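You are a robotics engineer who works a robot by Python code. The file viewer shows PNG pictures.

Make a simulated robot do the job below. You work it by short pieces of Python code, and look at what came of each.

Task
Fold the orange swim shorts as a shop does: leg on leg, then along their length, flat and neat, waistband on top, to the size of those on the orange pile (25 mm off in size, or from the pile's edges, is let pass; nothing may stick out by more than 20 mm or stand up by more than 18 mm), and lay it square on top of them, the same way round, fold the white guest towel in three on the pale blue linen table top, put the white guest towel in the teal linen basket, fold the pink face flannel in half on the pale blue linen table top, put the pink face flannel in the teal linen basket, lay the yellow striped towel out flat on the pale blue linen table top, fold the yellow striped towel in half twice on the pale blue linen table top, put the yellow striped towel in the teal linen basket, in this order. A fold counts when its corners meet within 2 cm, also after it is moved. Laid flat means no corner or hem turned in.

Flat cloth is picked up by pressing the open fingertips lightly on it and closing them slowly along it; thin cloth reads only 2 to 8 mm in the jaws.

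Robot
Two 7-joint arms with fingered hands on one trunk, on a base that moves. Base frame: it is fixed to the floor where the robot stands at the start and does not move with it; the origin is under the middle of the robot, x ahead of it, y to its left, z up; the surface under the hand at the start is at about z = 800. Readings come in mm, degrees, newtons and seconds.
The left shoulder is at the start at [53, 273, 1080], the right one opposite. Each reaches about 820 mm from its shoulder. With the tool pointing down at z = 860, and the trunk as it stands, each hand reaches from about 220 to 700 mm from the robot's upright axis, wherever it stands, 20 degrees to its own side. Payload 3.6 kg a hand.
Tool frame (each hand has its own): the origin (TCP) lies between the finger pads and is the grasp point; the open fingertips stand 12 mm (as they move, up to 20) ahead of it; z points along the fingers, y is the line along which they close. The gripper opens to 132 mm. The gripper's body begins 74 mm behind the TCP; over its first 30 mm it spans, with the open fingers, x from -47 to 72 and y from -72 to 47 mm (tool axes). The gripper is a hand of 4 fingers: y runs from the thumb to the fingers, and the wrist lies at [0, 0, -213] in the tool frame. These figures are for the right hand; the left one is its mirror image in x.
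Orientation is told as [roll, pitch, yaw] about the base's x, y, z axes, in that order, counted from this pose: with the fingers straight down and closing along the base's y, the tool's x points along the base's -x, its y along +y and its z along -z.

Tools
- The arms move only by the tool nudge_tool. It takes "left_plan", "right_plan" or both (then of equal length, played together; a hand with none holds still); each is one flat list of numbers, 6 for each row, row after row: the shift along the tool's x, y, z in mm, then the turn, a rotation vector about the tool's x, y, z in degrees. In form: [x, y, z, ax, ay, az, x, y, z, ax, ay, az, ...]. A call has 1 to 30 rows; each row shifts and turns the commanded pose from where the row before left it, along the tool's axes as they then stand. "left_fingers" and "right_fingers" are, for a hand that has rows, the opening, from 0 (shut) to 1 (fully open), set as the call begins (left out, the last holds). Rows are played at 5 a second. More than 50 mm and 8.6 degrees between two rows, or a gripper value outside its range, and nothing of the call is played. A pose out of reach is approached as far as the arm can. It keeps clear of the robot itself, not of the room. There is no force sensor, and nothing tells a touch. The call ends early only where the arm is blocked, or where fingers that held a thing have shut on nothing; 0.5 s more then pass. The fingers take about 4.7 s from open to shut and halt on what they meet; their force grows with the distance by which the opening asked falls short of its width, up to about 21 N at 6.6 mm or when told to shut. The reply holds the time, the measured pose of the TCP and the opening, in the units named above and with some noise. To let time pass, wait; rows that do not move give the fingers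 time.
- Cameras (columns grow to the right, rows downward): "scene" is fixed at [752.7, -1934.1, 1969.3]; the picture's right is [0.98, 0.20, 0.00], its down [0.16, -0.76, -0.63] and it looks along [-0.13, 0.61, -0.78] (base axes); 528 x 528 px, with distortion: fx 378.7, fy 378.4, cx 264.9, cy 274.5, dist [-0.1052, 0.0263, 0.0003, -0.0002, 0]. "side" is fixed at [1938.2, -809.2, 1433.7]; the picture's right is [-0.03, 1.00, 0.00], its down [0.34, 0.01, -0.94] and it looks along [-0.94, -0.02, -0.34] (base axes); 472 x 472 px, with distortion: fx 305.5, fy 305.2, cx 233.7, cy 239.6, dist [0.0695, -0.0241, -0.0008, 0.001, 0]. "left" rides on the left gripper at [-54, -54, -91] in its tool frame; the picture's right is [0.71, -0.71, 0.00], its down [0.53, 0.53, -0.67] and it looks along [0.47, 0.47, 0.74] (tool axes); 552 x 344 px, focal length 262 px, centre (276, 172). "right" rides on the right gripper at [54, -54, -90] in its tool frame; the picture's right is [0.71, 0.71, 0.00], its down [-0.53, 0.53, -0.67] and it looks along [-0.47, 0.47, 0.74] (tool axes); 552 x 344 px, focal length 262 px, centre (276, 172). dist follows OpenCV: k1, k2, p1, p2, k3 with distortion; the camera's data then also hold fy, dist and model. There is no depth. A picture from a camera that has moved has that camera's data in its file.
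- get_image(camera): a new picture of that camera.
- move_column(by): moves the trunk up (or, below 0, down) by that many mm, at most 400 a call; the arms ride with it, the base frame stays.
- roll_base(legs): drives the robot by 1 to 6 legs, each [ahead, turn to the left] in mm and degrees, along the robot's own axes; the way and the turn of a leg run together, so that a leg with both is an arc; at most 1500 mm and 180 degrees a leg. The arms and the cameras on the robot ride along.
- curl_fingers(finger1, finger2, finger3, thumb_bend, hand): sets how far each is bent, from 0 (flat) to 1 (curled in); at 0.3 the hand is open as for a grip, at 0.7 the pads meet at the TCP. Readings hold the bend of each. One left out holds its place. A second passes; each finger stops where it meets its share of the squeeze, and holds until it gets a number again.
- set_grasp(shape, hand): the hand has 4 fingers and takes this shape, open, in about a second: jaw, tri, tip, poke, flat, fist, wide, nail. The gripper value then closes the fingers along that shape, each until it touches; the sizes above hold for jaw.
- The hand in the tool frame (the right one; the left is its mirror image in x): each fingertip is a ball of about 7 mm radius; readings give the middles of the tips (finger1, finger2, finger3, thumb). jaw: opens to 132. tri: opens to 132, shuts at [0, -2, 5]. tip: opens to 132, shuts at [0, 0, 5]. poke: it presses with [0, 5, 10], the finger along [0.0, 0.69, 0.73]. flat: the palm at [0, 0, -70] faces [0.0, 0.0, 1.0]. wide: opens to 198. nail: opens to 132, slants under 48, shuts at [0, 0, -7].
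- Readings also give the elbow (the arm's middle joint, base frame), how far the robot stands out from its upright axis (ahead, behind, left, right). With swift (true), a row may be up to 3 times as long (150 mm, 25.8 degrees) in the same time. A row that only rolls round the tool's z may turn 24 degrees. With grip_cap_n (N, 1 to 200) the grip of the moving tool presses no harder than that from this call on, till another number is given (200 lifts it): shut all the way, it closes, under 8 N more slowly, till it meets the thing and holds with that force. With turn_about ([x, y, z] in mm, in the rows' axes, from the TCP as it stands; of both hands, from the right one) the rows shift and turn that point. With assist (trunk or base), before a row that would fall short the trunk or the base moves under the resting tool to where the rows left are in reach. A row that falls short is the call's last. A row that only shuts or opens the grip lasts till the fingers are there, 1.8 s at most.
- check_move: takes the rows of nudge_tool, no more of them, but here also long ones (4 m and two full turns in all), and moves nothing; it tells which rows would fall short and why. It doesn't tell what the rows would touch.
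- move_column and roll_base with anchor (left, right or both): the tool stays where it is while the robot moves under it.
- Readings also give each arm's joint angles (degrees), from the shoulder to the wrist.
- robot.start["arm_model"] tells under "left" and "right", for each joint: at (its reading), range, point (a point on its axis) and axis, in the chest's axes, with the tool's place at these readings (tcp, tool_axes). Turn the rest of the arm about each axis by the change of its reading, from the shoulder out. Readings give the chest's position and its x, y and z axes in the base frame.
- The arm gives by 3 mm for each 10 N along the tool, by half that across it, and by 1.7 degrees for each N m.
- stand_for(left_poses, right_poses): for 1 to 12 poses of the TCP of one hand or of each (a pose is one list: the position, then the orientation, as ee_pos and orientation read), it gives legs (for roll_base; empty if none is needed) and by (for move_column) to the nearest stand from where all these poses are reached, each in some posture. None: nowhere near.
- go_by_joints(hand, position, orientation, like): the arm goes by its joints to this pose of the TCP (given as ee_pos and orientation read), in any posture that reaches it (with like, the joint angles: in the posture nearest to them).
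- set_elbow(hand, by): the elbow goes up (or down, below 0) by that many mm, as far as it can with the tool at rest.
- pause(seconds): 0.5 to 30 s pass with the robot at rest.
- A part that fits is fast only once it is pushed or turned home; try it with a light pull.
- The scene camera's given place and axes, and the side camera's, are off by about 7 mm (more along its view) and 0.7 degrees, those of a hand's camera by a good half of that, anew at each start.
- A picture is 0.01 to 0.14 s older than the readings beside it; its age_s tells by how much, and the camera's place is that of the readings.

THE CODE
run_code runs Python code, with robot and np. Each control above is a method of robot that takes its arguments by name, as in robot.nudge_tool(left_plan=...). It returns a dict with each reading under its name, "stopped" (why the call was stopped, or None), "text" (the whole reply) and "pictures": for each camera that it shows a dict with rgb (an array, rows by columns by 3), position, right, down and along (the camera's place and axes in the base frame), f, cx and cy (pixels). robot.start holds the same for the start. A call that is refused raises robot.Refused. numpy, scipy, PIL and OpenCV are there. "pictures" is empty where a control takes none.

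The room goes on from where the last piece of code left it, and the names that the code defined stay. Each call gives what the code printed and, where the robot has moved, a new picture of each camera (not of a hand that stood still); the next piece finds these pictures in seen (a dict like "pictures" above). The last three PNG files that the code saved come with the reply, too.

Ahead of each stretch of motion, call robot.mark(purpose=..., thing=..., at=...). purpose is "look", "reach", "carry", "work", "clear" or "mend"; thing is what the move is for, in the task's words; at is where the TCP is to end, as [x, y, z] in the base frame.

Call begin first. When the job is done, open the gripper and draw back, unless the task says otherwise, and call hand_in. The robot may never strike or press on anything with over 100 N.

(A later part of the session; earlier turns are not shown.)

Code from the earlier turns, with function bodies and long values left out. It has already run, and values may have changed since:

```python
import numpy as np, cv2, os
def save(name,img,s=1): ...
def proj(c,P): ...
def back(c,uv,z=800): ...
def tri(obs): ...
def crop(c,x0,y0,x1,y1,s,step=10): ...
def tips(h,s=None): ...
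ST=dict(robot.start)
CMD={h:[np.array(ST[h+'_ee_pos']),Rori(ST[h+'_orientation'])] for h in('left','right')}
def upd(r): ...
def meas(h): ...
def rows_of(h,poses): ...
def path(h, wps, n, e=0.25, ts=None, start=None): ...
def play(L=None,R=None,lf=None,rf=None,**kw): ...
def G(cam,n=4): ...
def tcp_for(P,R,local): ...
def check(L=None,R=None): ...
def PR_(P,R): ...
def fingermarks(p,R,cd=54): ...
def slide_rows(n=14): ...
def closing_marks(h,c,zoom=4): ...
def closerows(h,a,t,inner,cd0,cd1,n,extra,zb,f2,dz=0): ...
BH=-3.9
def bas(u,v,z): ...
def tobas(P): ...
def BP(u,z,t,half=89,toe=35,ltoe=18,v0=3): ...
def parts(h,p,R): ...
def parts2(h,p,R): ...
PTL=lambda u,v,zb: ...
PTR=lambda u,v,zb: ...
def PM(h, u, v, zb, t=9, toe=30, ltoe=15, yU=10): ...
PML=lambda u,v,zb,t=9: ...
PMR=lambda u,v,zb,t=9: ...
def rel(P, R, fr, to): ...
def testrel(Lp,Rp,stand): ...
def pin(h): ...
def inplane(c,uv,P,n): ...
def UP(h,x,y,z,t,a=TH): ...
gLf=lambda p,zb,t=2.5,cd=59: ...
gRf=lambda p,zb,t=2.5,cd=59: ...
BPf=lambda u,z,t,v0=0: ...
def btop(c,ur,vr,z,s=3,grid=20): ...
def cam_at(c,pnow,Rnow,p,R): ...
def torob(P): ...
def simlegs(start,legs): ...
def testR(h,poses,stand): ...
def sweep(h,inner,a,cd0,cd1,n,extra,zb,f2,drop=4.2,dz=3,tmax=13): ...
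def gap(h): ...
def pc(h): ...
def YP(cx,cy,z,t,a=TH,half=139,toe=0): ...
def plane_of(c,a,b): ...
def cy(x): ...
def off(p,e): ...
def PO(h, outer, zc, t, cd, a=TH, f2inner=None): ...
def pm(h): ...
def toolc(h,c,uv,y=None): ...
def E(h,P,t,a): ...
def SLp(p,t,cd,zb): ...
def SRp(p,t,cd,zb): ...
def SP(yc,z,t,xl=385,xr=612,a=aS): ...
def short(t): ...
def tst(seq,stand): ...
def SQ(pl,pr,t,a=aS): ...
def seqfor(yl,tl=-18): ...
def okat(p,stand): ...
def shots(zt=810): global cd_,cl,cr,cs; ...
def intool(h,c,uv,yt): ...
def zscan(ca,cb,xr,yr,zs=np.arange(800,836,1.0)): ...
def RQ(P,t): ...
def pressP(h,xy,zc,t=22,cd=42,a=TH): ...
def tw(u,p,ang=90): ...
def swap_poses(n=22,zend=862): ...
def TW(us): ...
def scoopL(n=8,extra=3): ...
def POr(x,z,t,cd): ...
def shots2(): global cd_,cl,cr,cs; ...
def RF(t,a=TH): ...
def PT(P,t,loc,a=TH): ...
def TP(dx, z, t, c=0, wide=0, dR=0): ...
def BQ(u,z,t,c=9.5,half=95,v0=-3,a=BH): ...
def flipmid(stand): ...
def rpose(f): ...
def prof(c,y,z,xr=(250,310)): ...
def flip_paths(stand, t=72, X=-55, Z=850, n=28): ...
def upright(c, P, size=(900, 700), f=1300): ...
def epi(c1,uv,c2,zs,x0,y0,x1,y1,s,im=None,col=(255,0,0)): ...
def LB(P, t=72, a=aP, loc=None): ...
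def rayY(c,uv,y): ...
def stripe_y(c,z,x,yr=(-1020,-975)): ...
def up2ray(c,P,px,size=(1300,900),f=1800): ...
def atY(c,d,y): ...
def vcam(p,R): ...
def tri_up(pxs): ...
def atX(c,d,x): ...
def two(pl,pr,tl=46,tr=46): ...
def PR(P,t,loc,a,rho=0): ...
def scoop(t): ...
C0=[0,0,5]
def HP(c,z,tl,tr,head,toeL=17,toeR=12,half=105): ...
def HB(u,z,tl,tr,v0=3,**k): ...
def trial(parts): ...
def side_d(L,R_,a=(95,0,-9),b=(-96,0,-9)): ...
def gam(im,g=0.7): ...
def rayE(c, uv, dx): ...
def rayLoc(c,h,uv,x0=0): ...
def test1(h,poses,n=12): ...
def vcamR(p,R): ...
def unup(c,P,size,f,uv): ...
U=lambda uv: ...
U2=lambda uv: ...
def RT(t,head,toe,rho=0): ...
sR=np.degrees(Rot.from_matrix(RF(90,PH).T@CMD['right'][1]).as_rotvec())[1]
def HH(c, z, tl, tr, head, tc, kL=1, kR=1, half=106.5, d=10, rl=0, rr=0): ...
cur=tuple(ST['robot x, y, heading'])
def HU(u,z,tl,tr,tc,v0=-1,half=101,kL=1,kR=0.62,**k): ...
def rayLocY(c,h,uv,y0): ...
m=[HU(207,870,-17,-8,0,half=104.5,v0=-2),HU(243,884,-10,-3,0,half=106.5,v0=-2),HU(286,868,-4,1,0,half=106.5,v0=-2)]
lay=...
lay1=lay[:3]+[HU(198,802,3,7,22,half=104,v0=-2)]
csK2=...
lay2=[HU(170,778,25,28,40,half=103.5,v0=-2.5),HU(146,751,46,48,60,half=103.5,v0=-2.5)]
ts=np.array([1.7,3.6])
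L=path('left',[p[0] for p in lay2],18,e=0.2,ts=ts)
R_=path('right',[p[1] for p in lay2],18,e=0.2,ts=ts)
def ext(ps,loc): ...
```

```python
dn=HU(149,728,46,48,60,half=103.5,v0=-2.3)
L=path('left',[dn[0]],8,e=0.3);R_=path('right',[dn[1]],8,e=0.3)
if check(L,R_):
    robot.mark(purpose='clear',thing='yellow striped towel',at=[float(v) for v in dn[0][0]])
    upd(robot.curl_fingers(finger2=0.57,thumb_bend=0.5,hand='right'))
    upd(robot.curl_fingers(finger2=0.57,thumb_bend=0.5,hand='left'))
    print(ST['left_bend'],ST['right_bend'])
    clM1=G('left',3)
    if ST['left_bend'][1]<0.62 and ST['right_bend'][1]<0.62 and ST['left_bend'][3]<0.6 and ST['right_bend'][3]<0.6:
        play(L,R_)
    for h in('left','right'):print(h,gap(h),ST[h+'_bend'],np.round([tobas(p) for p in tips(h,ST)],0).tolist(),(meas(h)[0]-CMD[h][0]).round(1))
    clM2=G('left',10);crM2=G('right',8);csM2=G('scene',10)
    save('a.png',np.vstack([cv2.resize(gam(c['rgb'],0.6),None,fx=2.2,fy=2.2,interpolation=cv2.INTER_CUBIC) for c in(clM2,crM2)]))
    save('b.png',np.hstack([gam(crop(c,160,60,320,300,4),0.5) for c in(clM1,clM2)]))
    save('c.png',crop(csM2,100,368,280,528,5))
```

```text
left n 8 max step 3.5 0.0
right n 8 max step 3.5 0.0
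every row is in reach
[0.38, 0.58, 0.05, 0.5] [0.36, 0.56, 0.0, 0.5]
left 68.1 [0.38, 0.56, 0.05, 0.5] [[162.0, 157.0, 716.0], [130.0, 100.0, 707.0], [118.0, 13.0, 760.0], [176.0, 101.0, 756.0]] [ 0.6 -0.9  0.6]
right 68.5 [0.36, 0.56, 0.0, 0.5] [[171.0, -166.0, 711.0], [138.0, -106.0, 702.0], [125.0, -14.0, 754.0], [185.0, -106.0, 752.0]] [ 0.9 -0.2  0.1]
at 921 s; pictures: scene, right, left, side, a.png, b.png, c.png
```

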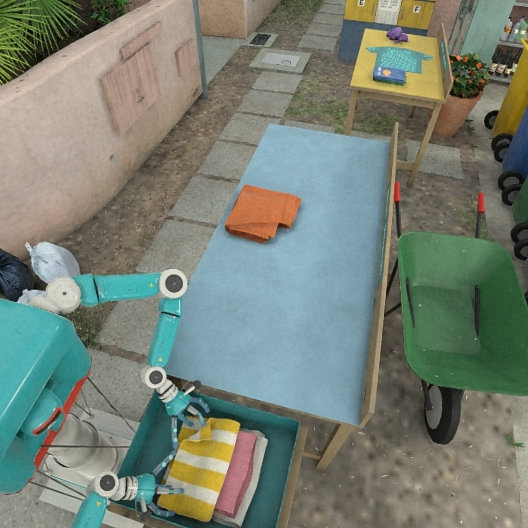

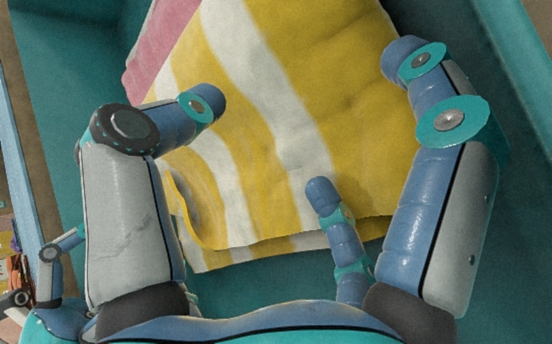

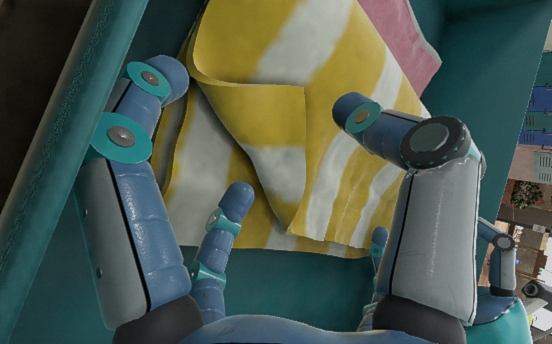

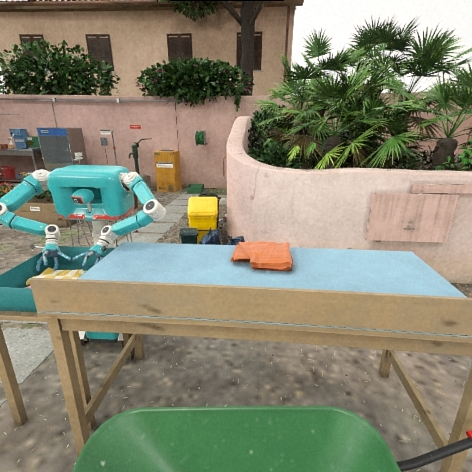

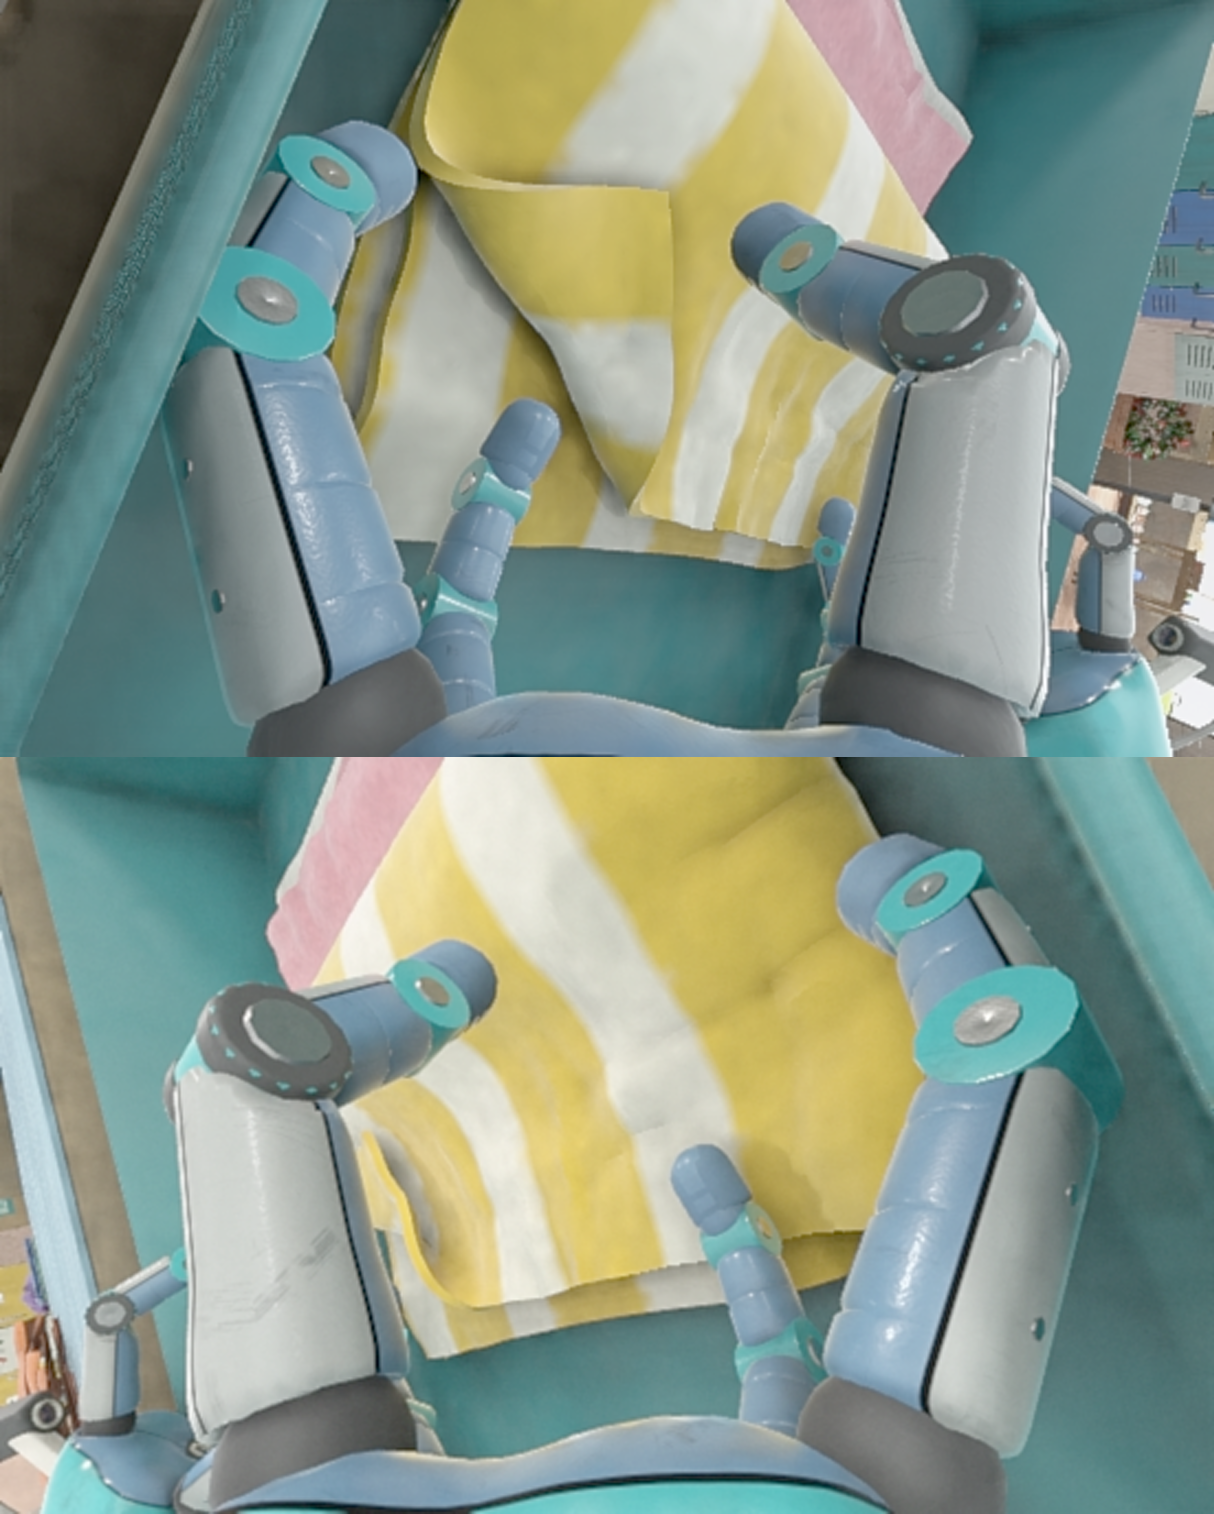

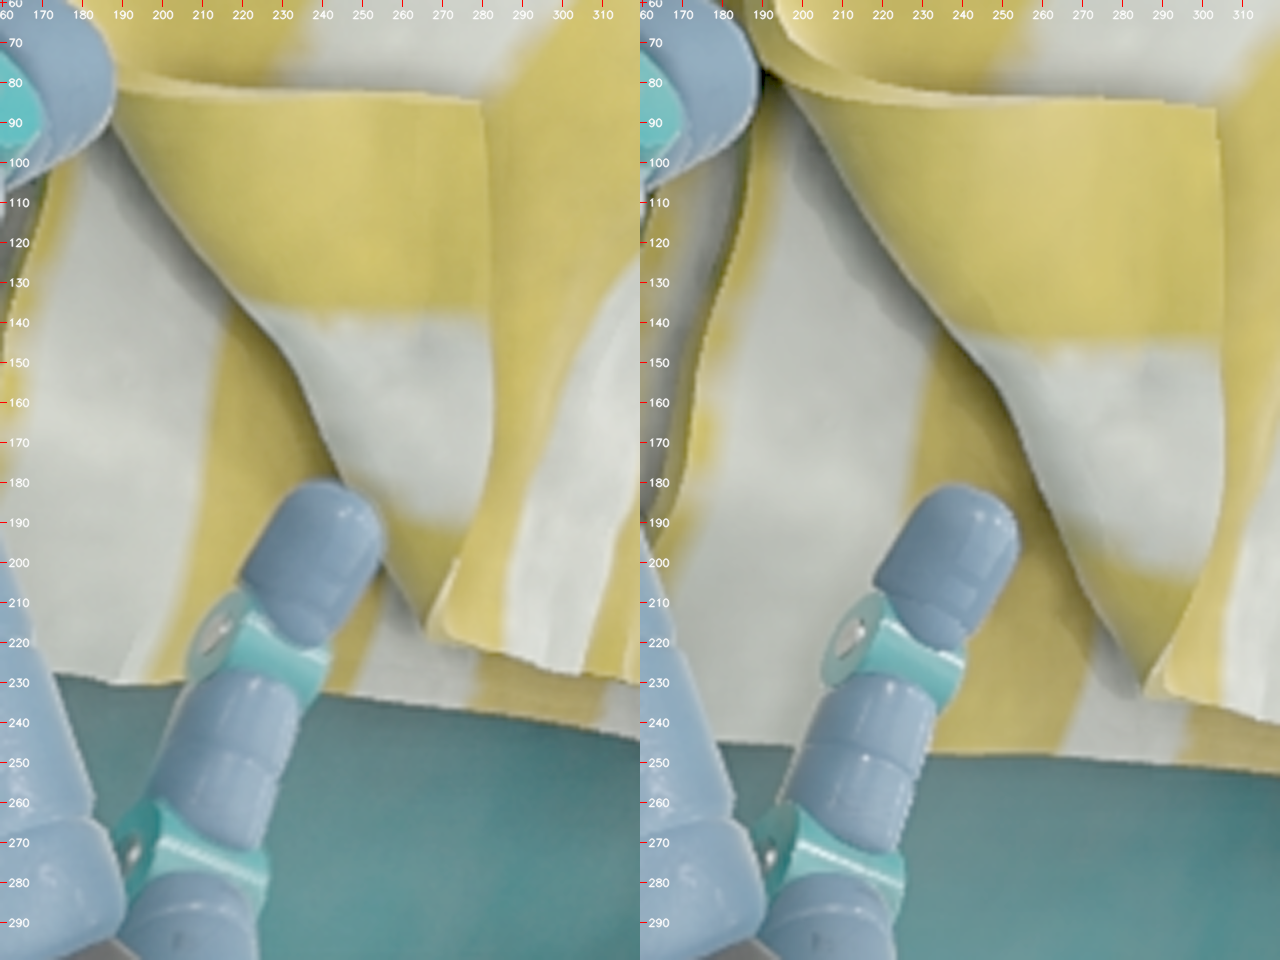

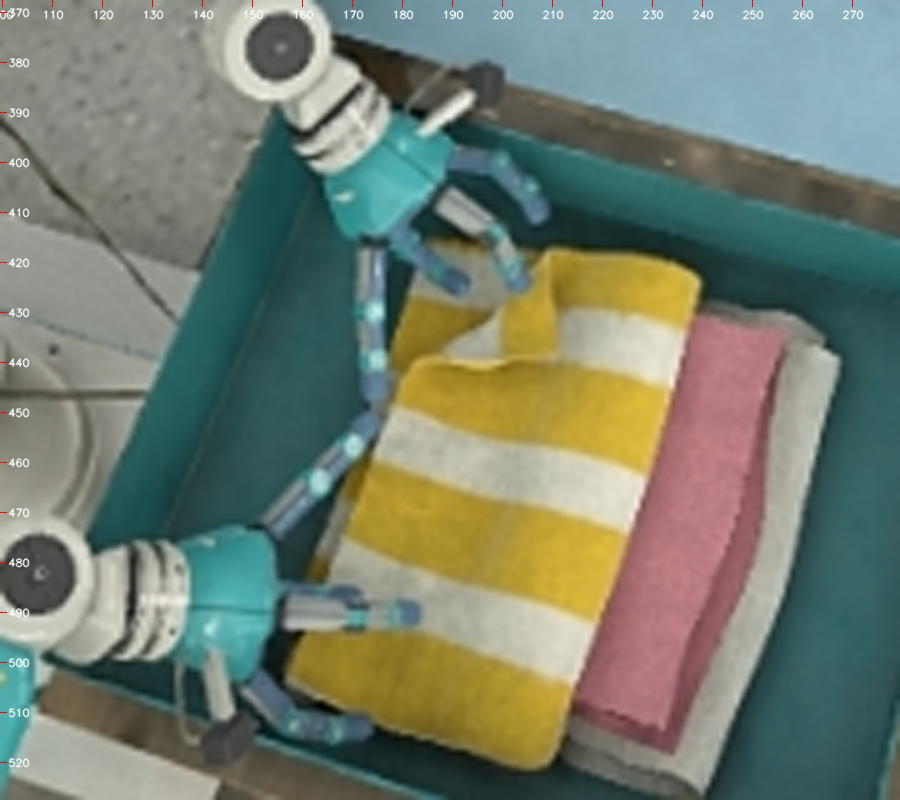

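```python
clM2=G('left',16);csM2=G('scene',24);crM2=G('right',12)
T=lambda X:np.round(tobas(X),1).tolist()
for n_,obs in [('corner',[(clM1,(279.5,85)),(clM2,(303,87))]),('corner s',[(csM2,(210.7,438.7)),(clM2,(303,87))]),('front end',[(clM1,(266,217)),(clM2,(286,233))]),('stripe1',[(clM1,(281,138)),(clM2,(304,145))]),('stripe2',[(clM1,(279,191)),(clM2,(301,203))]),('L3 t2',[(clM1,(196,230)),(clM2,(216,247))]),('L3 t3',[(clM1,(248,233)),(clM2,(264,248))]),('L3 t4',[(clM1,(277,237)),(clM2,(293,250))])]:
    X_,r_=tri(obs);print(n_,T(X_),r_)
save('a.png',np.hstack([btop(csM2,(60,320),(-20,200),700,3.5,20),gam(btop(clM2,(60,320),(-20,200),700,3.5,20),0.7)]))
save('b.png',btop(csM2,(40,420),(-200,200),690,2.8,20))
save('c.png',gam(crop(crM2,140,130,280,290,6),0.6))
print(T(clM2['position']))
```

```text
corner [205.6, 76.4, 699.8] [0.1, 0.1]
corner s [212.2, 70.5, 691.7] [2.5, 2.5]
front end [114.9, 48.2, 701.6] [0.5, 0.5]
stripe1 [172.5, 61.2, 702.8] [0.0, 0.0]
stripe2 [136.5, 46.1, 703.5] [0.0, 0.0]
L3 t2 [98.1, 98.3, 700.5] [1.1, 1.1]
L3 t3 [95.1, 35.8, 674.8] [0.3, 0.3]
L3 t4 [95.0, -7.5, 668.0] [0.3, 0.3]
[135.7, 183.9, 817.8]
at 921 s; pictures: a.png, b.png, c.png
```

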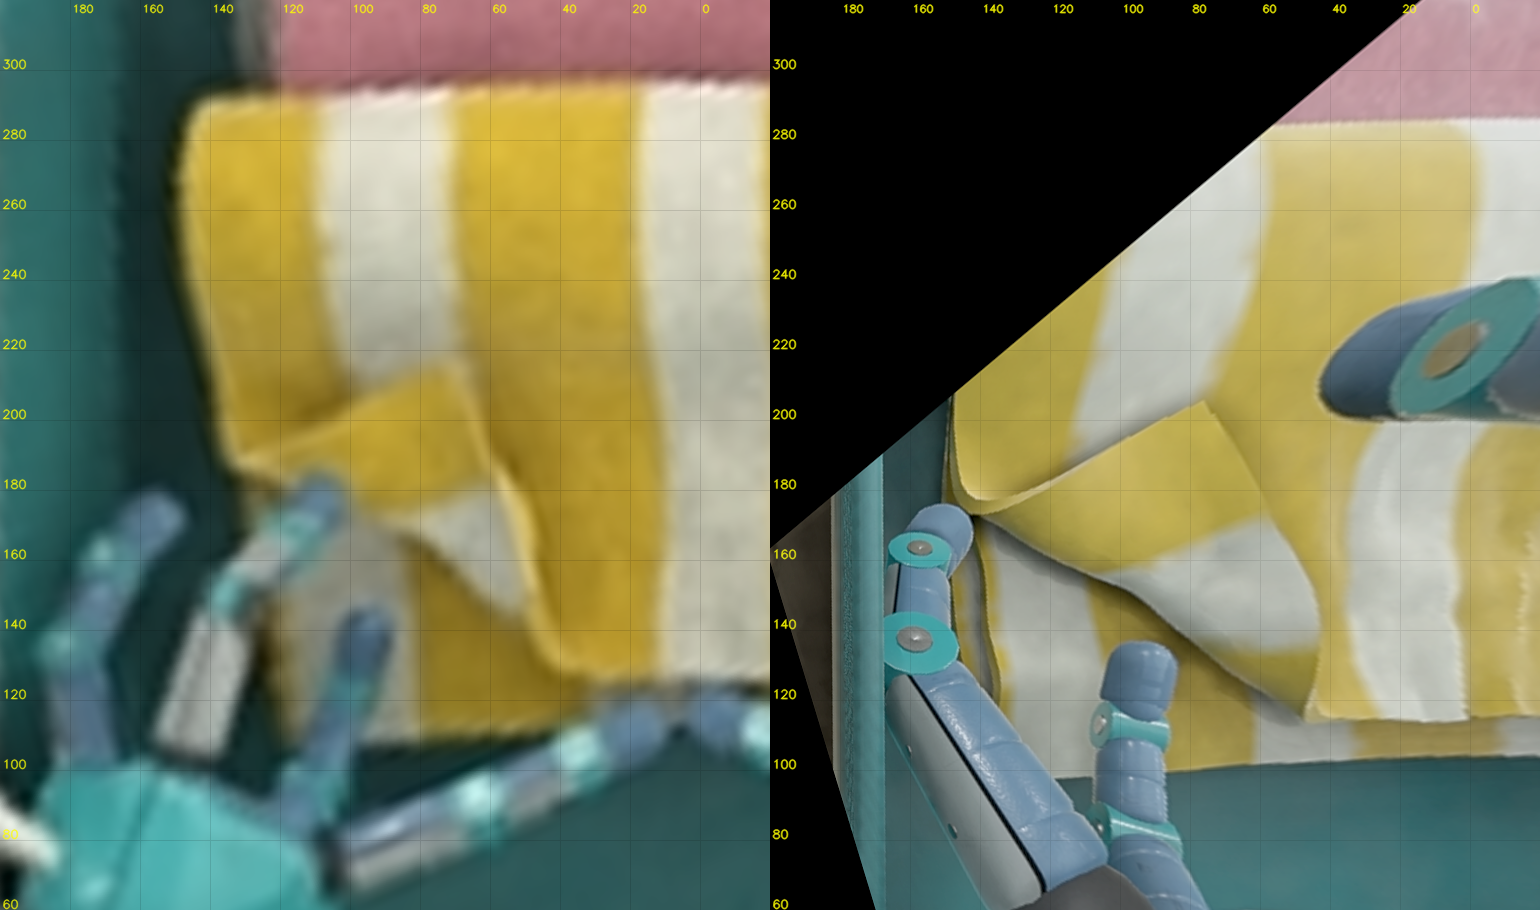

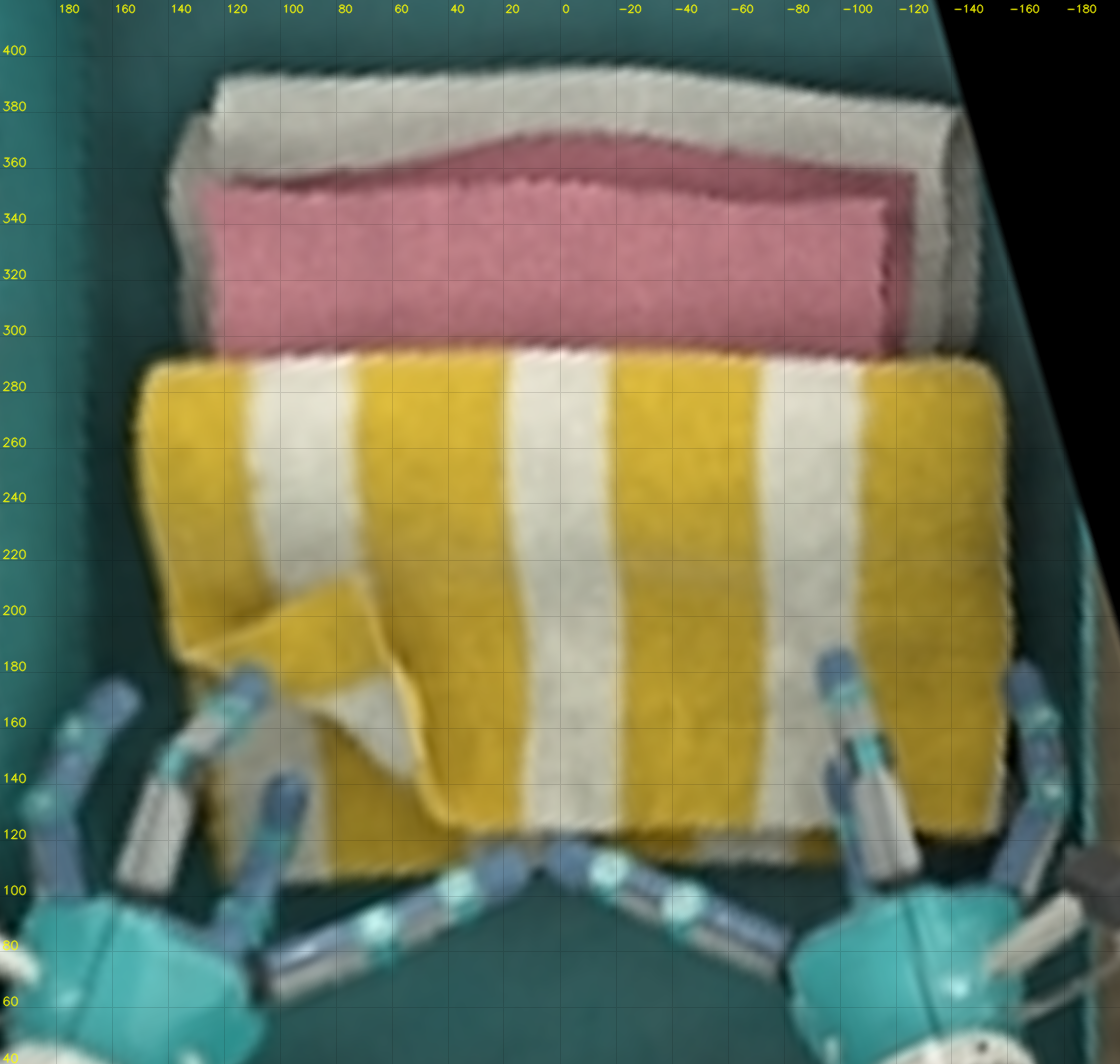

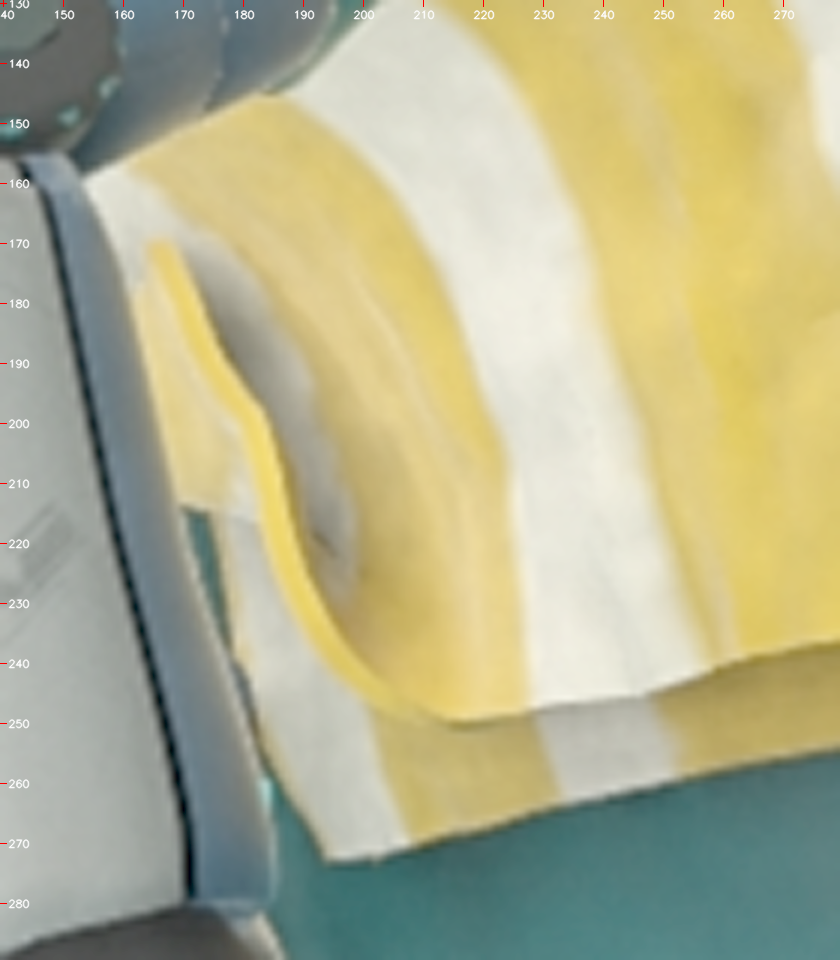

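```python
oL=np.array([-96,0,-9.])
def SL(u,v,z,t=18,toe=22,loc=oL,head=BH):
    R=RT(t,head,toe);return (tcp_for(bas(u,v,z),R,loc),R)
def PB(u,v,z,t,toe,head=BH):
    R=RT(t,head,toe);return (tcp_for(bas(u,v,z),R,C0),R)
rx=[PB(158,-106,815,42,sR*0.62),PB(135,-170,885,36,-14),PB(100,-270,915,30,-10)]
st0=SL(180,38,712)
lx=[PB(150,100,752,42,17.5),PB(160,45,775,30,20),PB(172,-15,768,22,22)]
R_=path('right',rx,20,e=0.2,ts=np.array([1.3,2.5,4.0]));L=path('left',lx,20,e=0.2,ts=np.array([1.4,2.8,4.0]))
FL=np.array(ST['left_fingertips']);FR=np.array(ST['right_fingertips'])
def chain(p,F,sg):
    pts=[p[0]+p[1]@f for f in F]+[p[0]+p[1]@np.array(q,float) for q in[(sg*65,0,-45),(sg*82,0,-28),(sg*40,0,-70),(0,0,-90)]];return np.array(pts)
print('min dist',min(np.linalg.norm(chain(l,FL,1)[:,None]-chain(r,FR,-1)[None],axis=2).min() for l,r in zip(L,R_)))
k=ext(R_,(61,0,-42.7));k2=ext(R_,FR[0]);print([(round(a[1]-7),round(a[2]),round(b[1]-7),round(b[2])) for a,b in zip(k,k2)][:12])
print(check(L,R_))
T20=np.array([oL,[0,22,5],[96,0,-9],[0,-22,5]])
sw=[SL(178,42,697),SL(160,56,699),SL(138,72,708),SL(115,88,712),SL(100,98,716)]
for p in [st0]+sw:print(np.round([tobas(p[0]+p[1]@q) for q in T20],0).tolist())
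print(short(robot.check_move(left_plan=rows_of('left',lx+[st0]+sw),right_plan=rows_of('right',rx+[rx[-1]]*6))['text']))
```

```text
min dist 28.163842579119805
[(-185, 749, -173, 718), (-185, 760, -173, 728), (-185, 775, -173, 743), (-185, 791, -173, 759), (-185, 807, -173, 774), (-185, 823, -173, 789), (-185, 838, -174, 804), (-190, 854, -178, 819), (-200, 870, -189, 834), (-214, 885, -204, 849), (-230, 898, -220, 862), (-245, 909, -235, 871)]
left n 20 max step 12.4 2.0
right n 20 max step 21.1 1.2
every row is in reach
True
[[180.0, 38.0, 712.0], [152.0, -56.0, 727.0], [158.0, -140.0, 780.0], [194.0, -56.0, 741.0]]
[[178.0, 42.0, 697.0], [150.0, -52.0, 712.0], [156.0, -136.0, 765.0], [192.0, -52.0, 726.0]]
[[160.0, 56.0, 699.0], [132.0, -38.0, 714.0], [138.0, -122.0, 767.0], [174.0, -38.0, 728.0]]
[[138.0, 72.0, 708.0], [110.0, -22.0, 723.0], [116.0, -106.0, 776.0], [152.0, -22.0, 737.0]]
[[115.0, 88.0, 712.0], [87.0, -6.0, 727.0], [93.0, -90.0, 780.0], [129.0, -6.0, 741.0]]
[[100.0, 98.0, 716.0], [72.0, 4.0, 731.0], [78.0, -80.0, 784.0], [114.0, 4.0, 745.0]]
['every row is in reach']
at 921 s; pictures: scene, side
```

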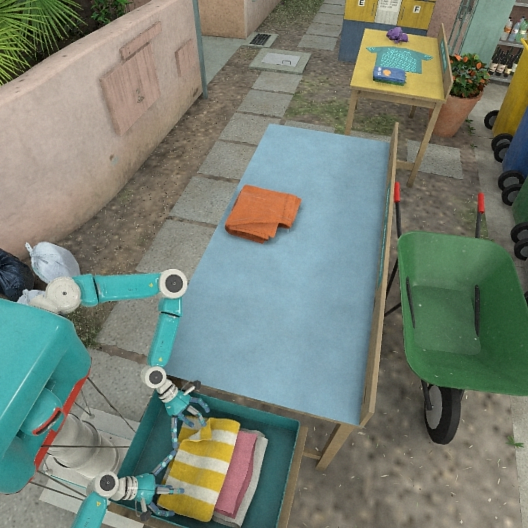

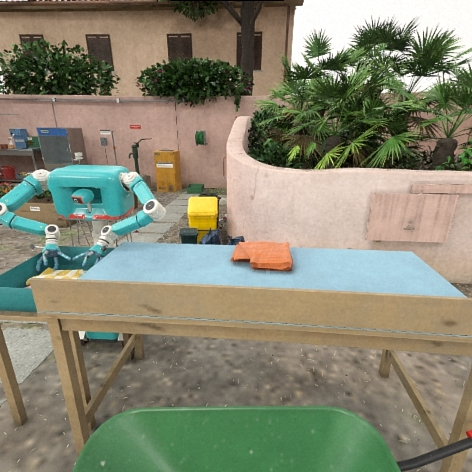

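```python
print(ST['t'], [np.round(tobas(CMD[h][0]),0).tolist() for h in('left','right')])
if abs(tobas(CMD['left'][0])[1]-101)<5 and CMD['right'][0][2]<760:
    R_=path('right',rx,20,e=0.2,ts=np.array([1.3,2.5,4.0]));L=path('left',lx,20,e=0.2,ts=np.array([1.4,2.8,4.0]))
    if check(L,R_):
        robot.mark(purpose='mend',thing='yellow striped towel',at=[float(v) for v in st0[0]])
        play(L,R_)
for h in('left','right'):print(h,ST[h+'_bend'],np.round([tobas(p) for p in tips(h,ST)],0).tolist())
clN2=G('left',12);crN2=G('right',12);csN2=G('scene',12)
save('a.png',np.vstack([cv2.resize(gam(c['rgb'],0.6),None,fx=2.2,fy=2.2,interpolation=cv2.INTER_CUBIC) for c in(clN2,crN2)]))
save('c.png',crop(csN2,100,368,280,528,5))
print(T(clN2['position']),T(crN2['position']))
```

```text
921.3 [[146.0, 103.0, 731.0], [154.0, -107.0, 726.0]]
left n 20 max step 12.4 2.0
right n 20 max step 21.1 1.2
every row is in reach
left [0.38, 0.56, 0.05, 0.5] [[179.0, 39.0, 747.0], [144.0, -16.0, 756.0], [153.0, -100.0, 816.0], [207.0, -16.0, 782.0]]
right [0.36, 0.56, 0.0, 0.5] [[107.0, -334.0, 905.0], [76.0, -271.0, 900.0], [86.0, -175.0, 946.0], [136.0, -272.0, 934.0]]
[198.2, 72.7, 849.2] [106.2, -343.8, 1013.6]
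at 926 s; pictures: scene, right, left, side, a.png, c.png
```

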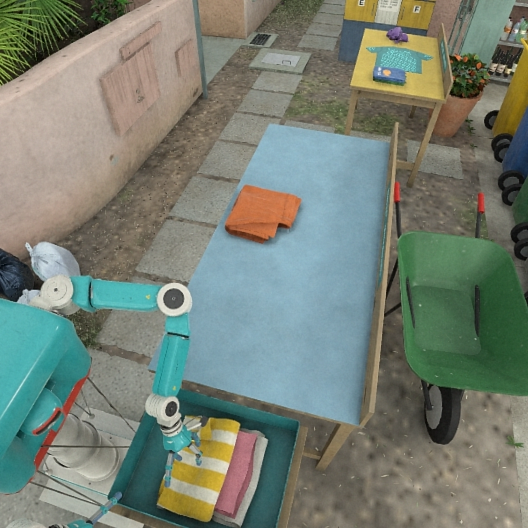

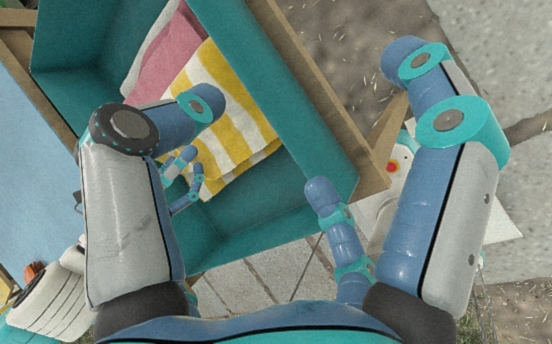

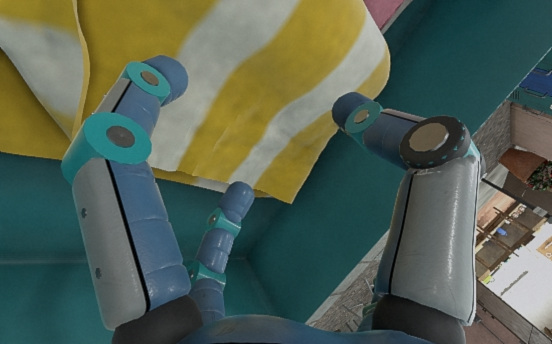

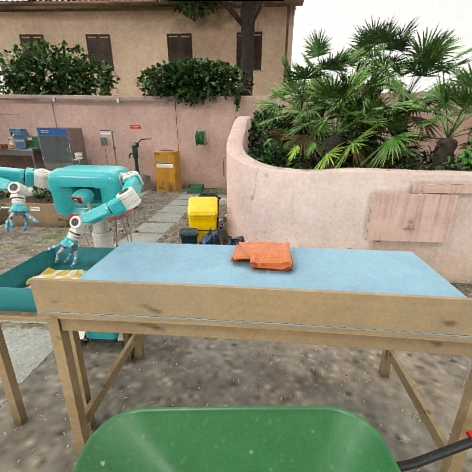

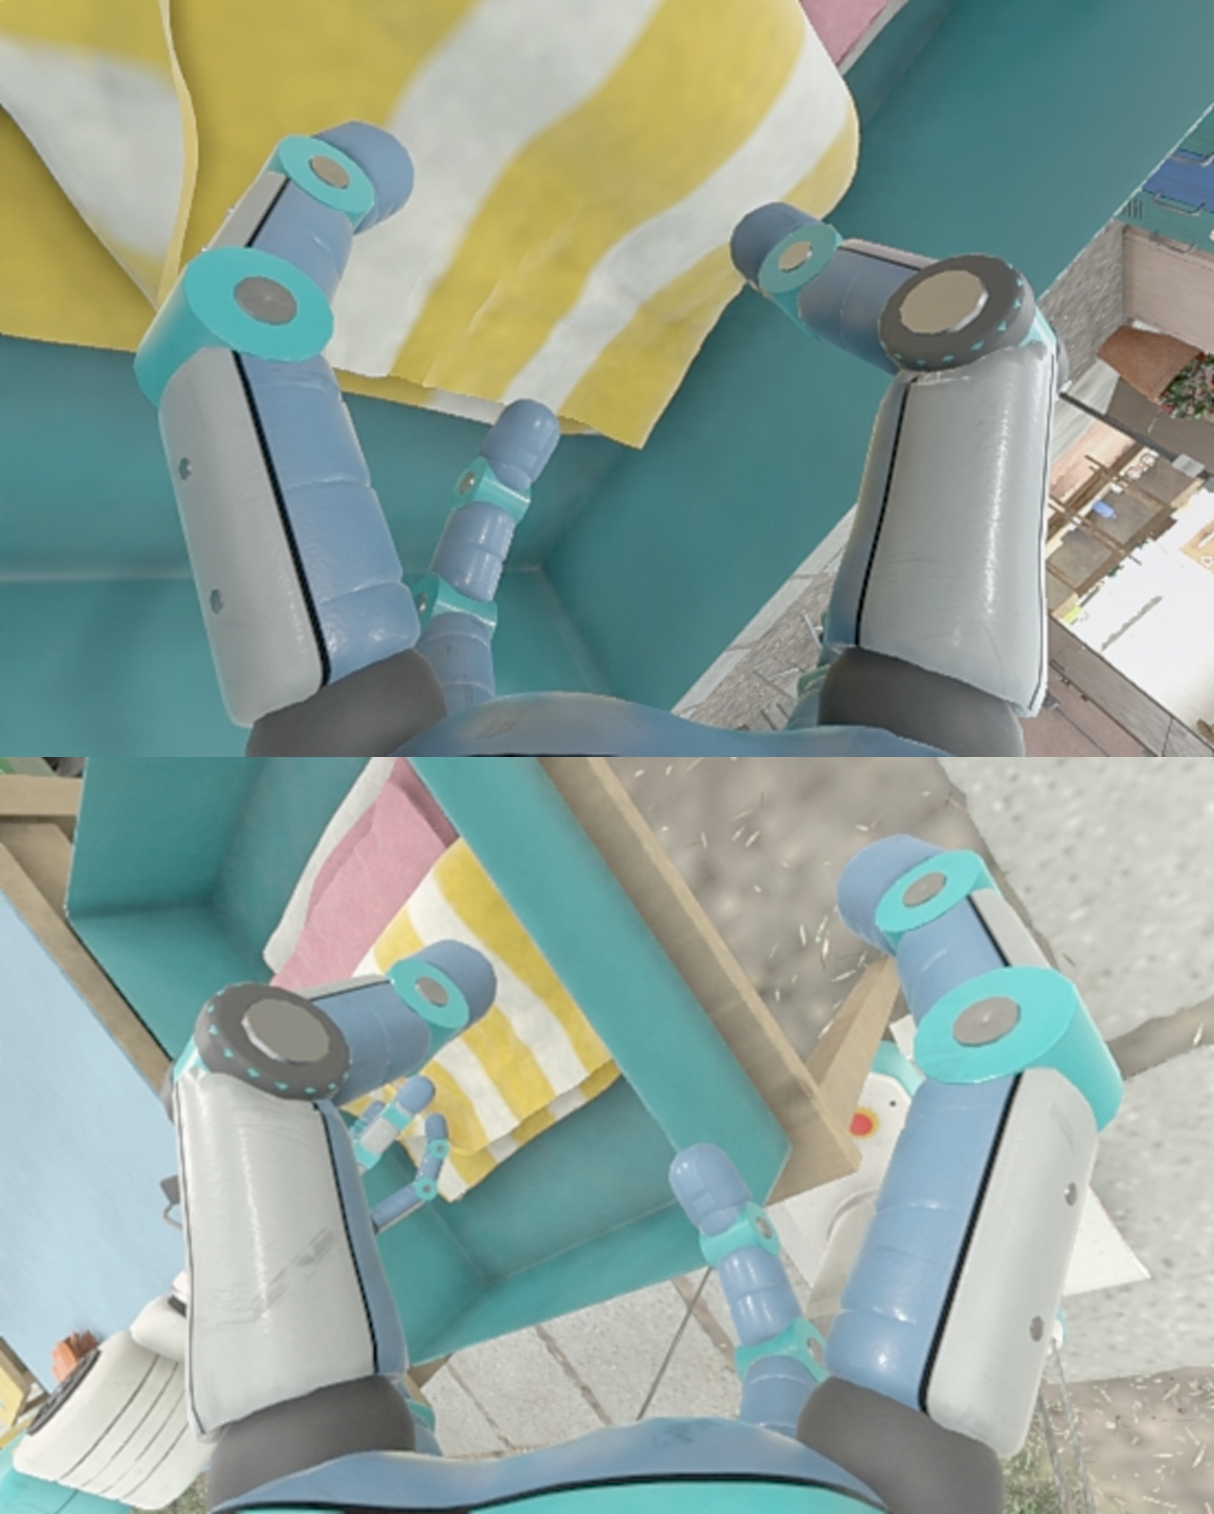

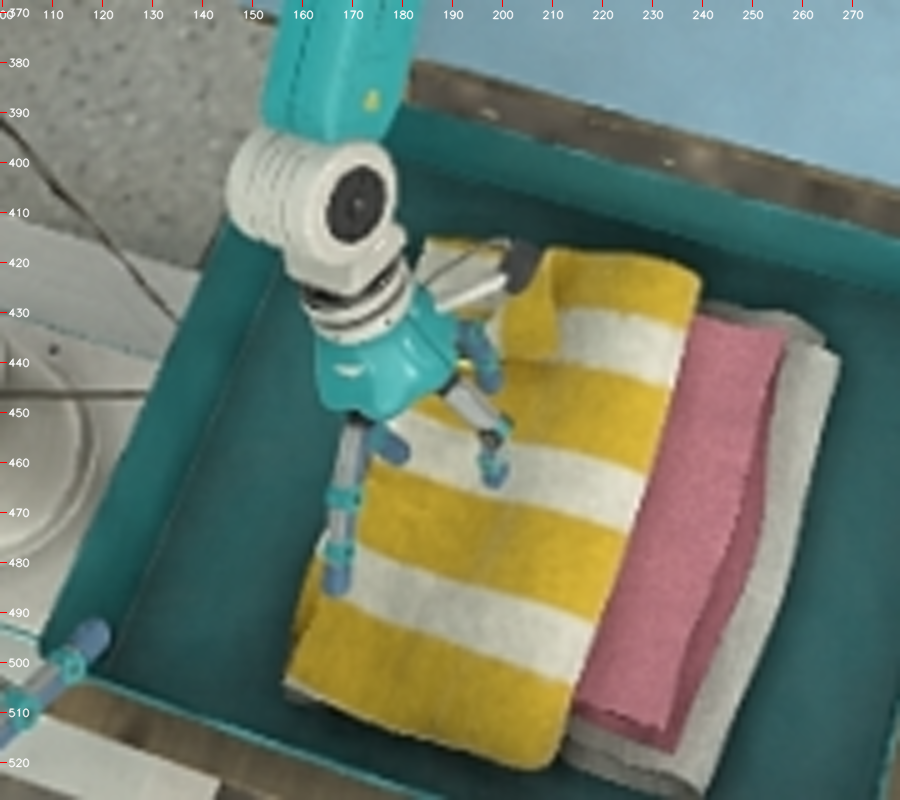

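```python
def bnd(c,y,x0,x1):
    # column of the strongest yellow/white step in row y
    r=c['rgb'][y-1:y+2,x0:x1].astype(float).mean(0);s=r[:,2]/(r[:,0]+1);s=np.convolve(s,np.ones(3)/3,'same')[1:-1]
    mid=(s[:3].mean()+s[-3:].mean())/2;i=np.where(np.diff(np.sign(s-mid))!=0)[0]
    i=i[0];return x0+1+i+(mid-s[i])/(s[i+1]-s[i])
def curve_hit(c1,uv,c2,poly,zr=(655,740)):
    zs=np.arange(*zr,0.25);P=np.array([back(c1,uv,z) for z in zs]);q=proj(c2,P)
    poly=np.array(poly,float);t=np.linspace(0,len(poly)-1,400);pp=np.stack([np.interp(t,np.arange(len(poly)),poly[:,k]) for k in(0,1)],1)
    d=np.linalg.norm(q[:,None]-pp[None],axis=2).min(1);i=d.argmin();return T(P[i]),round(float(d[i]),1)
for n_,obs in [('stripe1',[(clN2,(76,34)),(clM2,(303,145))]),('stripe2',[(clN2,(74,127)),(clM2,(300,203))])]:
    X_,r_=tri(obs);print(n_,T(X_),r_)
poly=[(bnd(clM2,y,x0,x0+24),y) for y,x0 in[(135,324),(150,315),(165,307),(180,303),(195,299),(215,296),(230,294)] if x0>=303]+[(309,195),(306,215),(305,235)]+[]
poly=[(390,55),(382,80),(372,95),(345,126)]+poly
print(np.round(poly,0).tolist())
for y,x0 in[(5,200),(20,188),(35,176),(48,168)]:
    uv=(bnd(clN2,y,x0,x0+30),y);print(np.round(uv,1),curve_hit(clN2,uv,clM2,poly))
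save('a.png',np.hstack([gam(crop(clN2,20,0,240,180,3.6),0.6),gam(crop(clM2,270,40,420,250,3.6),0.6)[:648]]))
```

```text
stripe1 [171.4, 62.4, 703.5] [0.7, 0.7]
stripe2 [134.6, 52.2, 709.4] [2.2, 2.2]
[[390.0, 55.0], [382.0, 80.0], [372.0, 95.0], [345.0, 126.0], [336.0, 135.0], [326.0, 150.0], [319.0, 165.0], [304.0, 180.0], [309.0, 195.0], [306.0, 215.0], [305.0, 235.0]]
[213.7   5. ] ([214.7, 19.0, 703.2], 0.3)
[200.8  20. ] ([205.6, 19.6, 699.0], 0.1)
[188.  35.] ([195.7, 19.6, 692.5], 0.0)
[180.2  48. ] ([187.5, 19.1, 689.5], 0.1)
at 926 s; pictures: a.png
```

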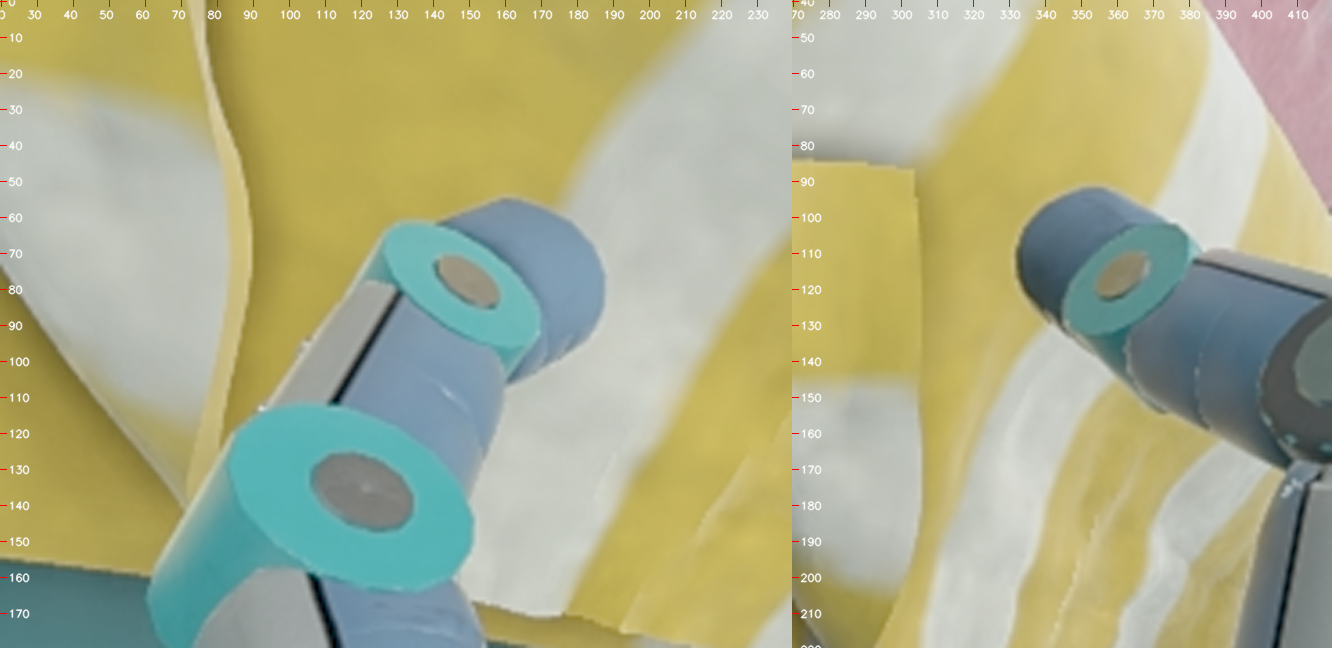

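```python
upd(robot.curl_fingers(finger1=0.25,hand='left'))
oL=np.array(ST['left_fingertips'][0]);print(oL,ST['left_bend'])
if abs(oL[0]+78)>4:oL=np.array([-78,0,3.])
def SL(u,v,z,t=18,toe=22,head=BH):
    R=RT(t,head,toe);return (tcp_for(bas(u,v,z),R,oL),R)
L=path('left',[SL(177,38,722,19),SL(172,42,697.5)],10,e=0.25)
if check(L):
    play(L)
    print(ST['left_bend'],np.round([tobas(p) for p in tips('left',ST)],1).tolist())
    clO2=G('left',12)
    print(proj(clO2,tips('left',ST)).round(0).tolist(),proj(clO2,np.array([bas(171.4,62.4,703.5),bas(205.6,76.4,700)])).round(0))
    save('a.png',cv2.resize(gam(clO2['rgb'],0.6),None,fx=2.4,fy=2.4,interpolation=cv2.INTER_CUBIC))
```

```text
[-78.1   0.6   2.9] [0.25, 0.56, 0.05, 0.5]
left n 10 max step 6.9 0.7
every row is in reach
[0.25, 0.56, 0.05, 0.5] [[172.4, 41.7, 697.8], [136.7, -31.8, 713.8], [150.0, -115.9, 772.4], [201.2, -30.9, 735.7]]
[[108.0, 42.0], [238.0, 195.0], [394.0, 268.0], [345.0, 113.0]] [[  17.    3.]
 [ -25. -223.]]
at 931 s; pictures: scene, left, side, a.png
```

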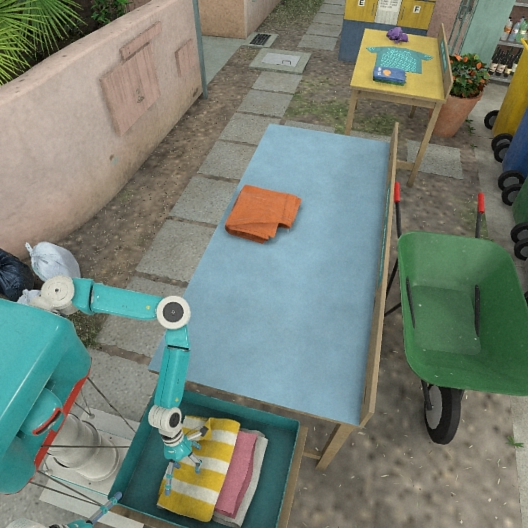

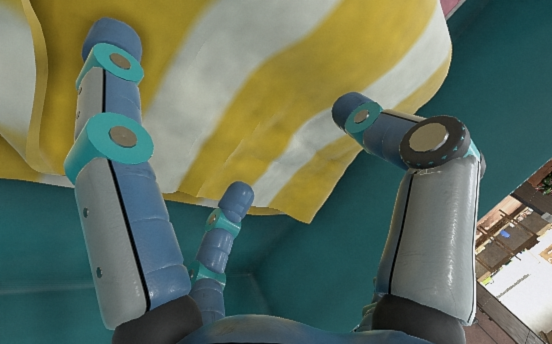

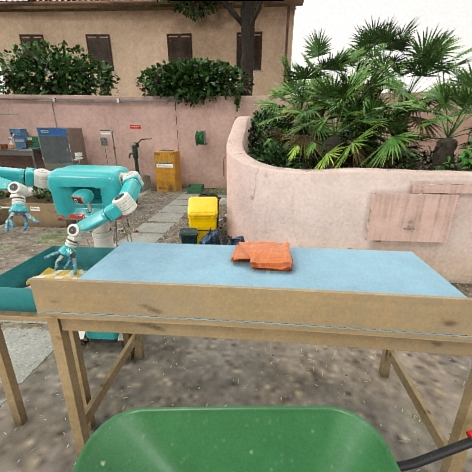

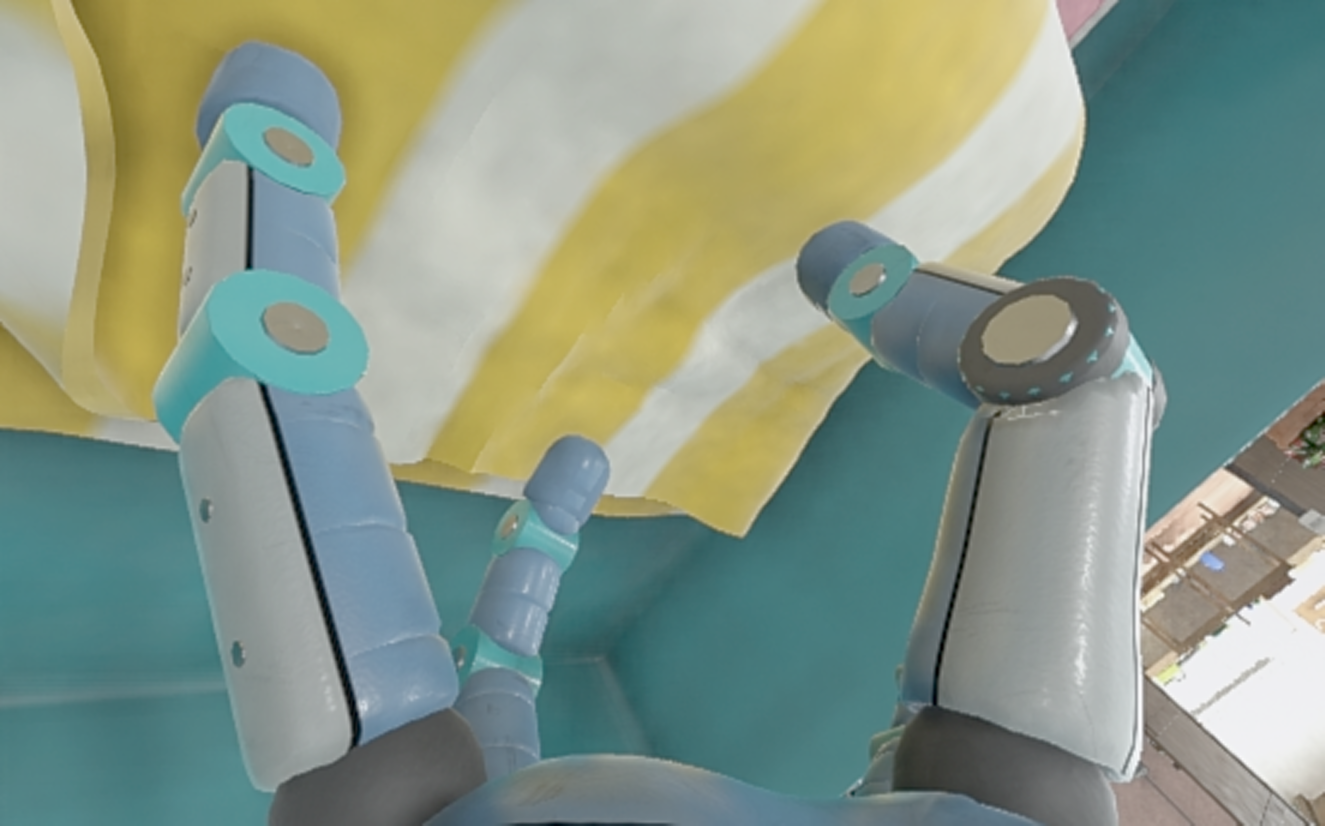

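```python
sw=[SL(169,53,697.5),SL(154,66,702),SL(136,79,710),SL(112,95,716)]
L=path('left',sw,16,e=0.2)
if check(L):
    robot.mark(purpose='mend',thing='yellow striped towel',at=[float(v) for v in sw[-1][0]])
    play(L)
    print(np.round([tobas(p) for p in tips('left',ST)],1).tolist())
    clP2=G('left',12);csP2=G('scene',12);crP2=G('right',12)
    save('a.png',cv2.resize(gam(clP2['rgb'],0.6),None,fx=2.4,fy=2.4,interpolation=cv2.INTER_CUBIC))
    save('c.png',np.hstack([crop(csP2,130,388,270,528,5.5),gam(crop(crP2,140,100,280,240,5.5),0.7)]))
```

```text
left n 16 max step 6.3 0.0
every row is in reach
[[112.6, 94.4, 716.1], [76.9, 21.1, 732.4], [90.3, -62.9, 791.2], [141.5, 21.9, 754.1]]
at 934 s; pictures: scene, left, side, a.png, c.png
```

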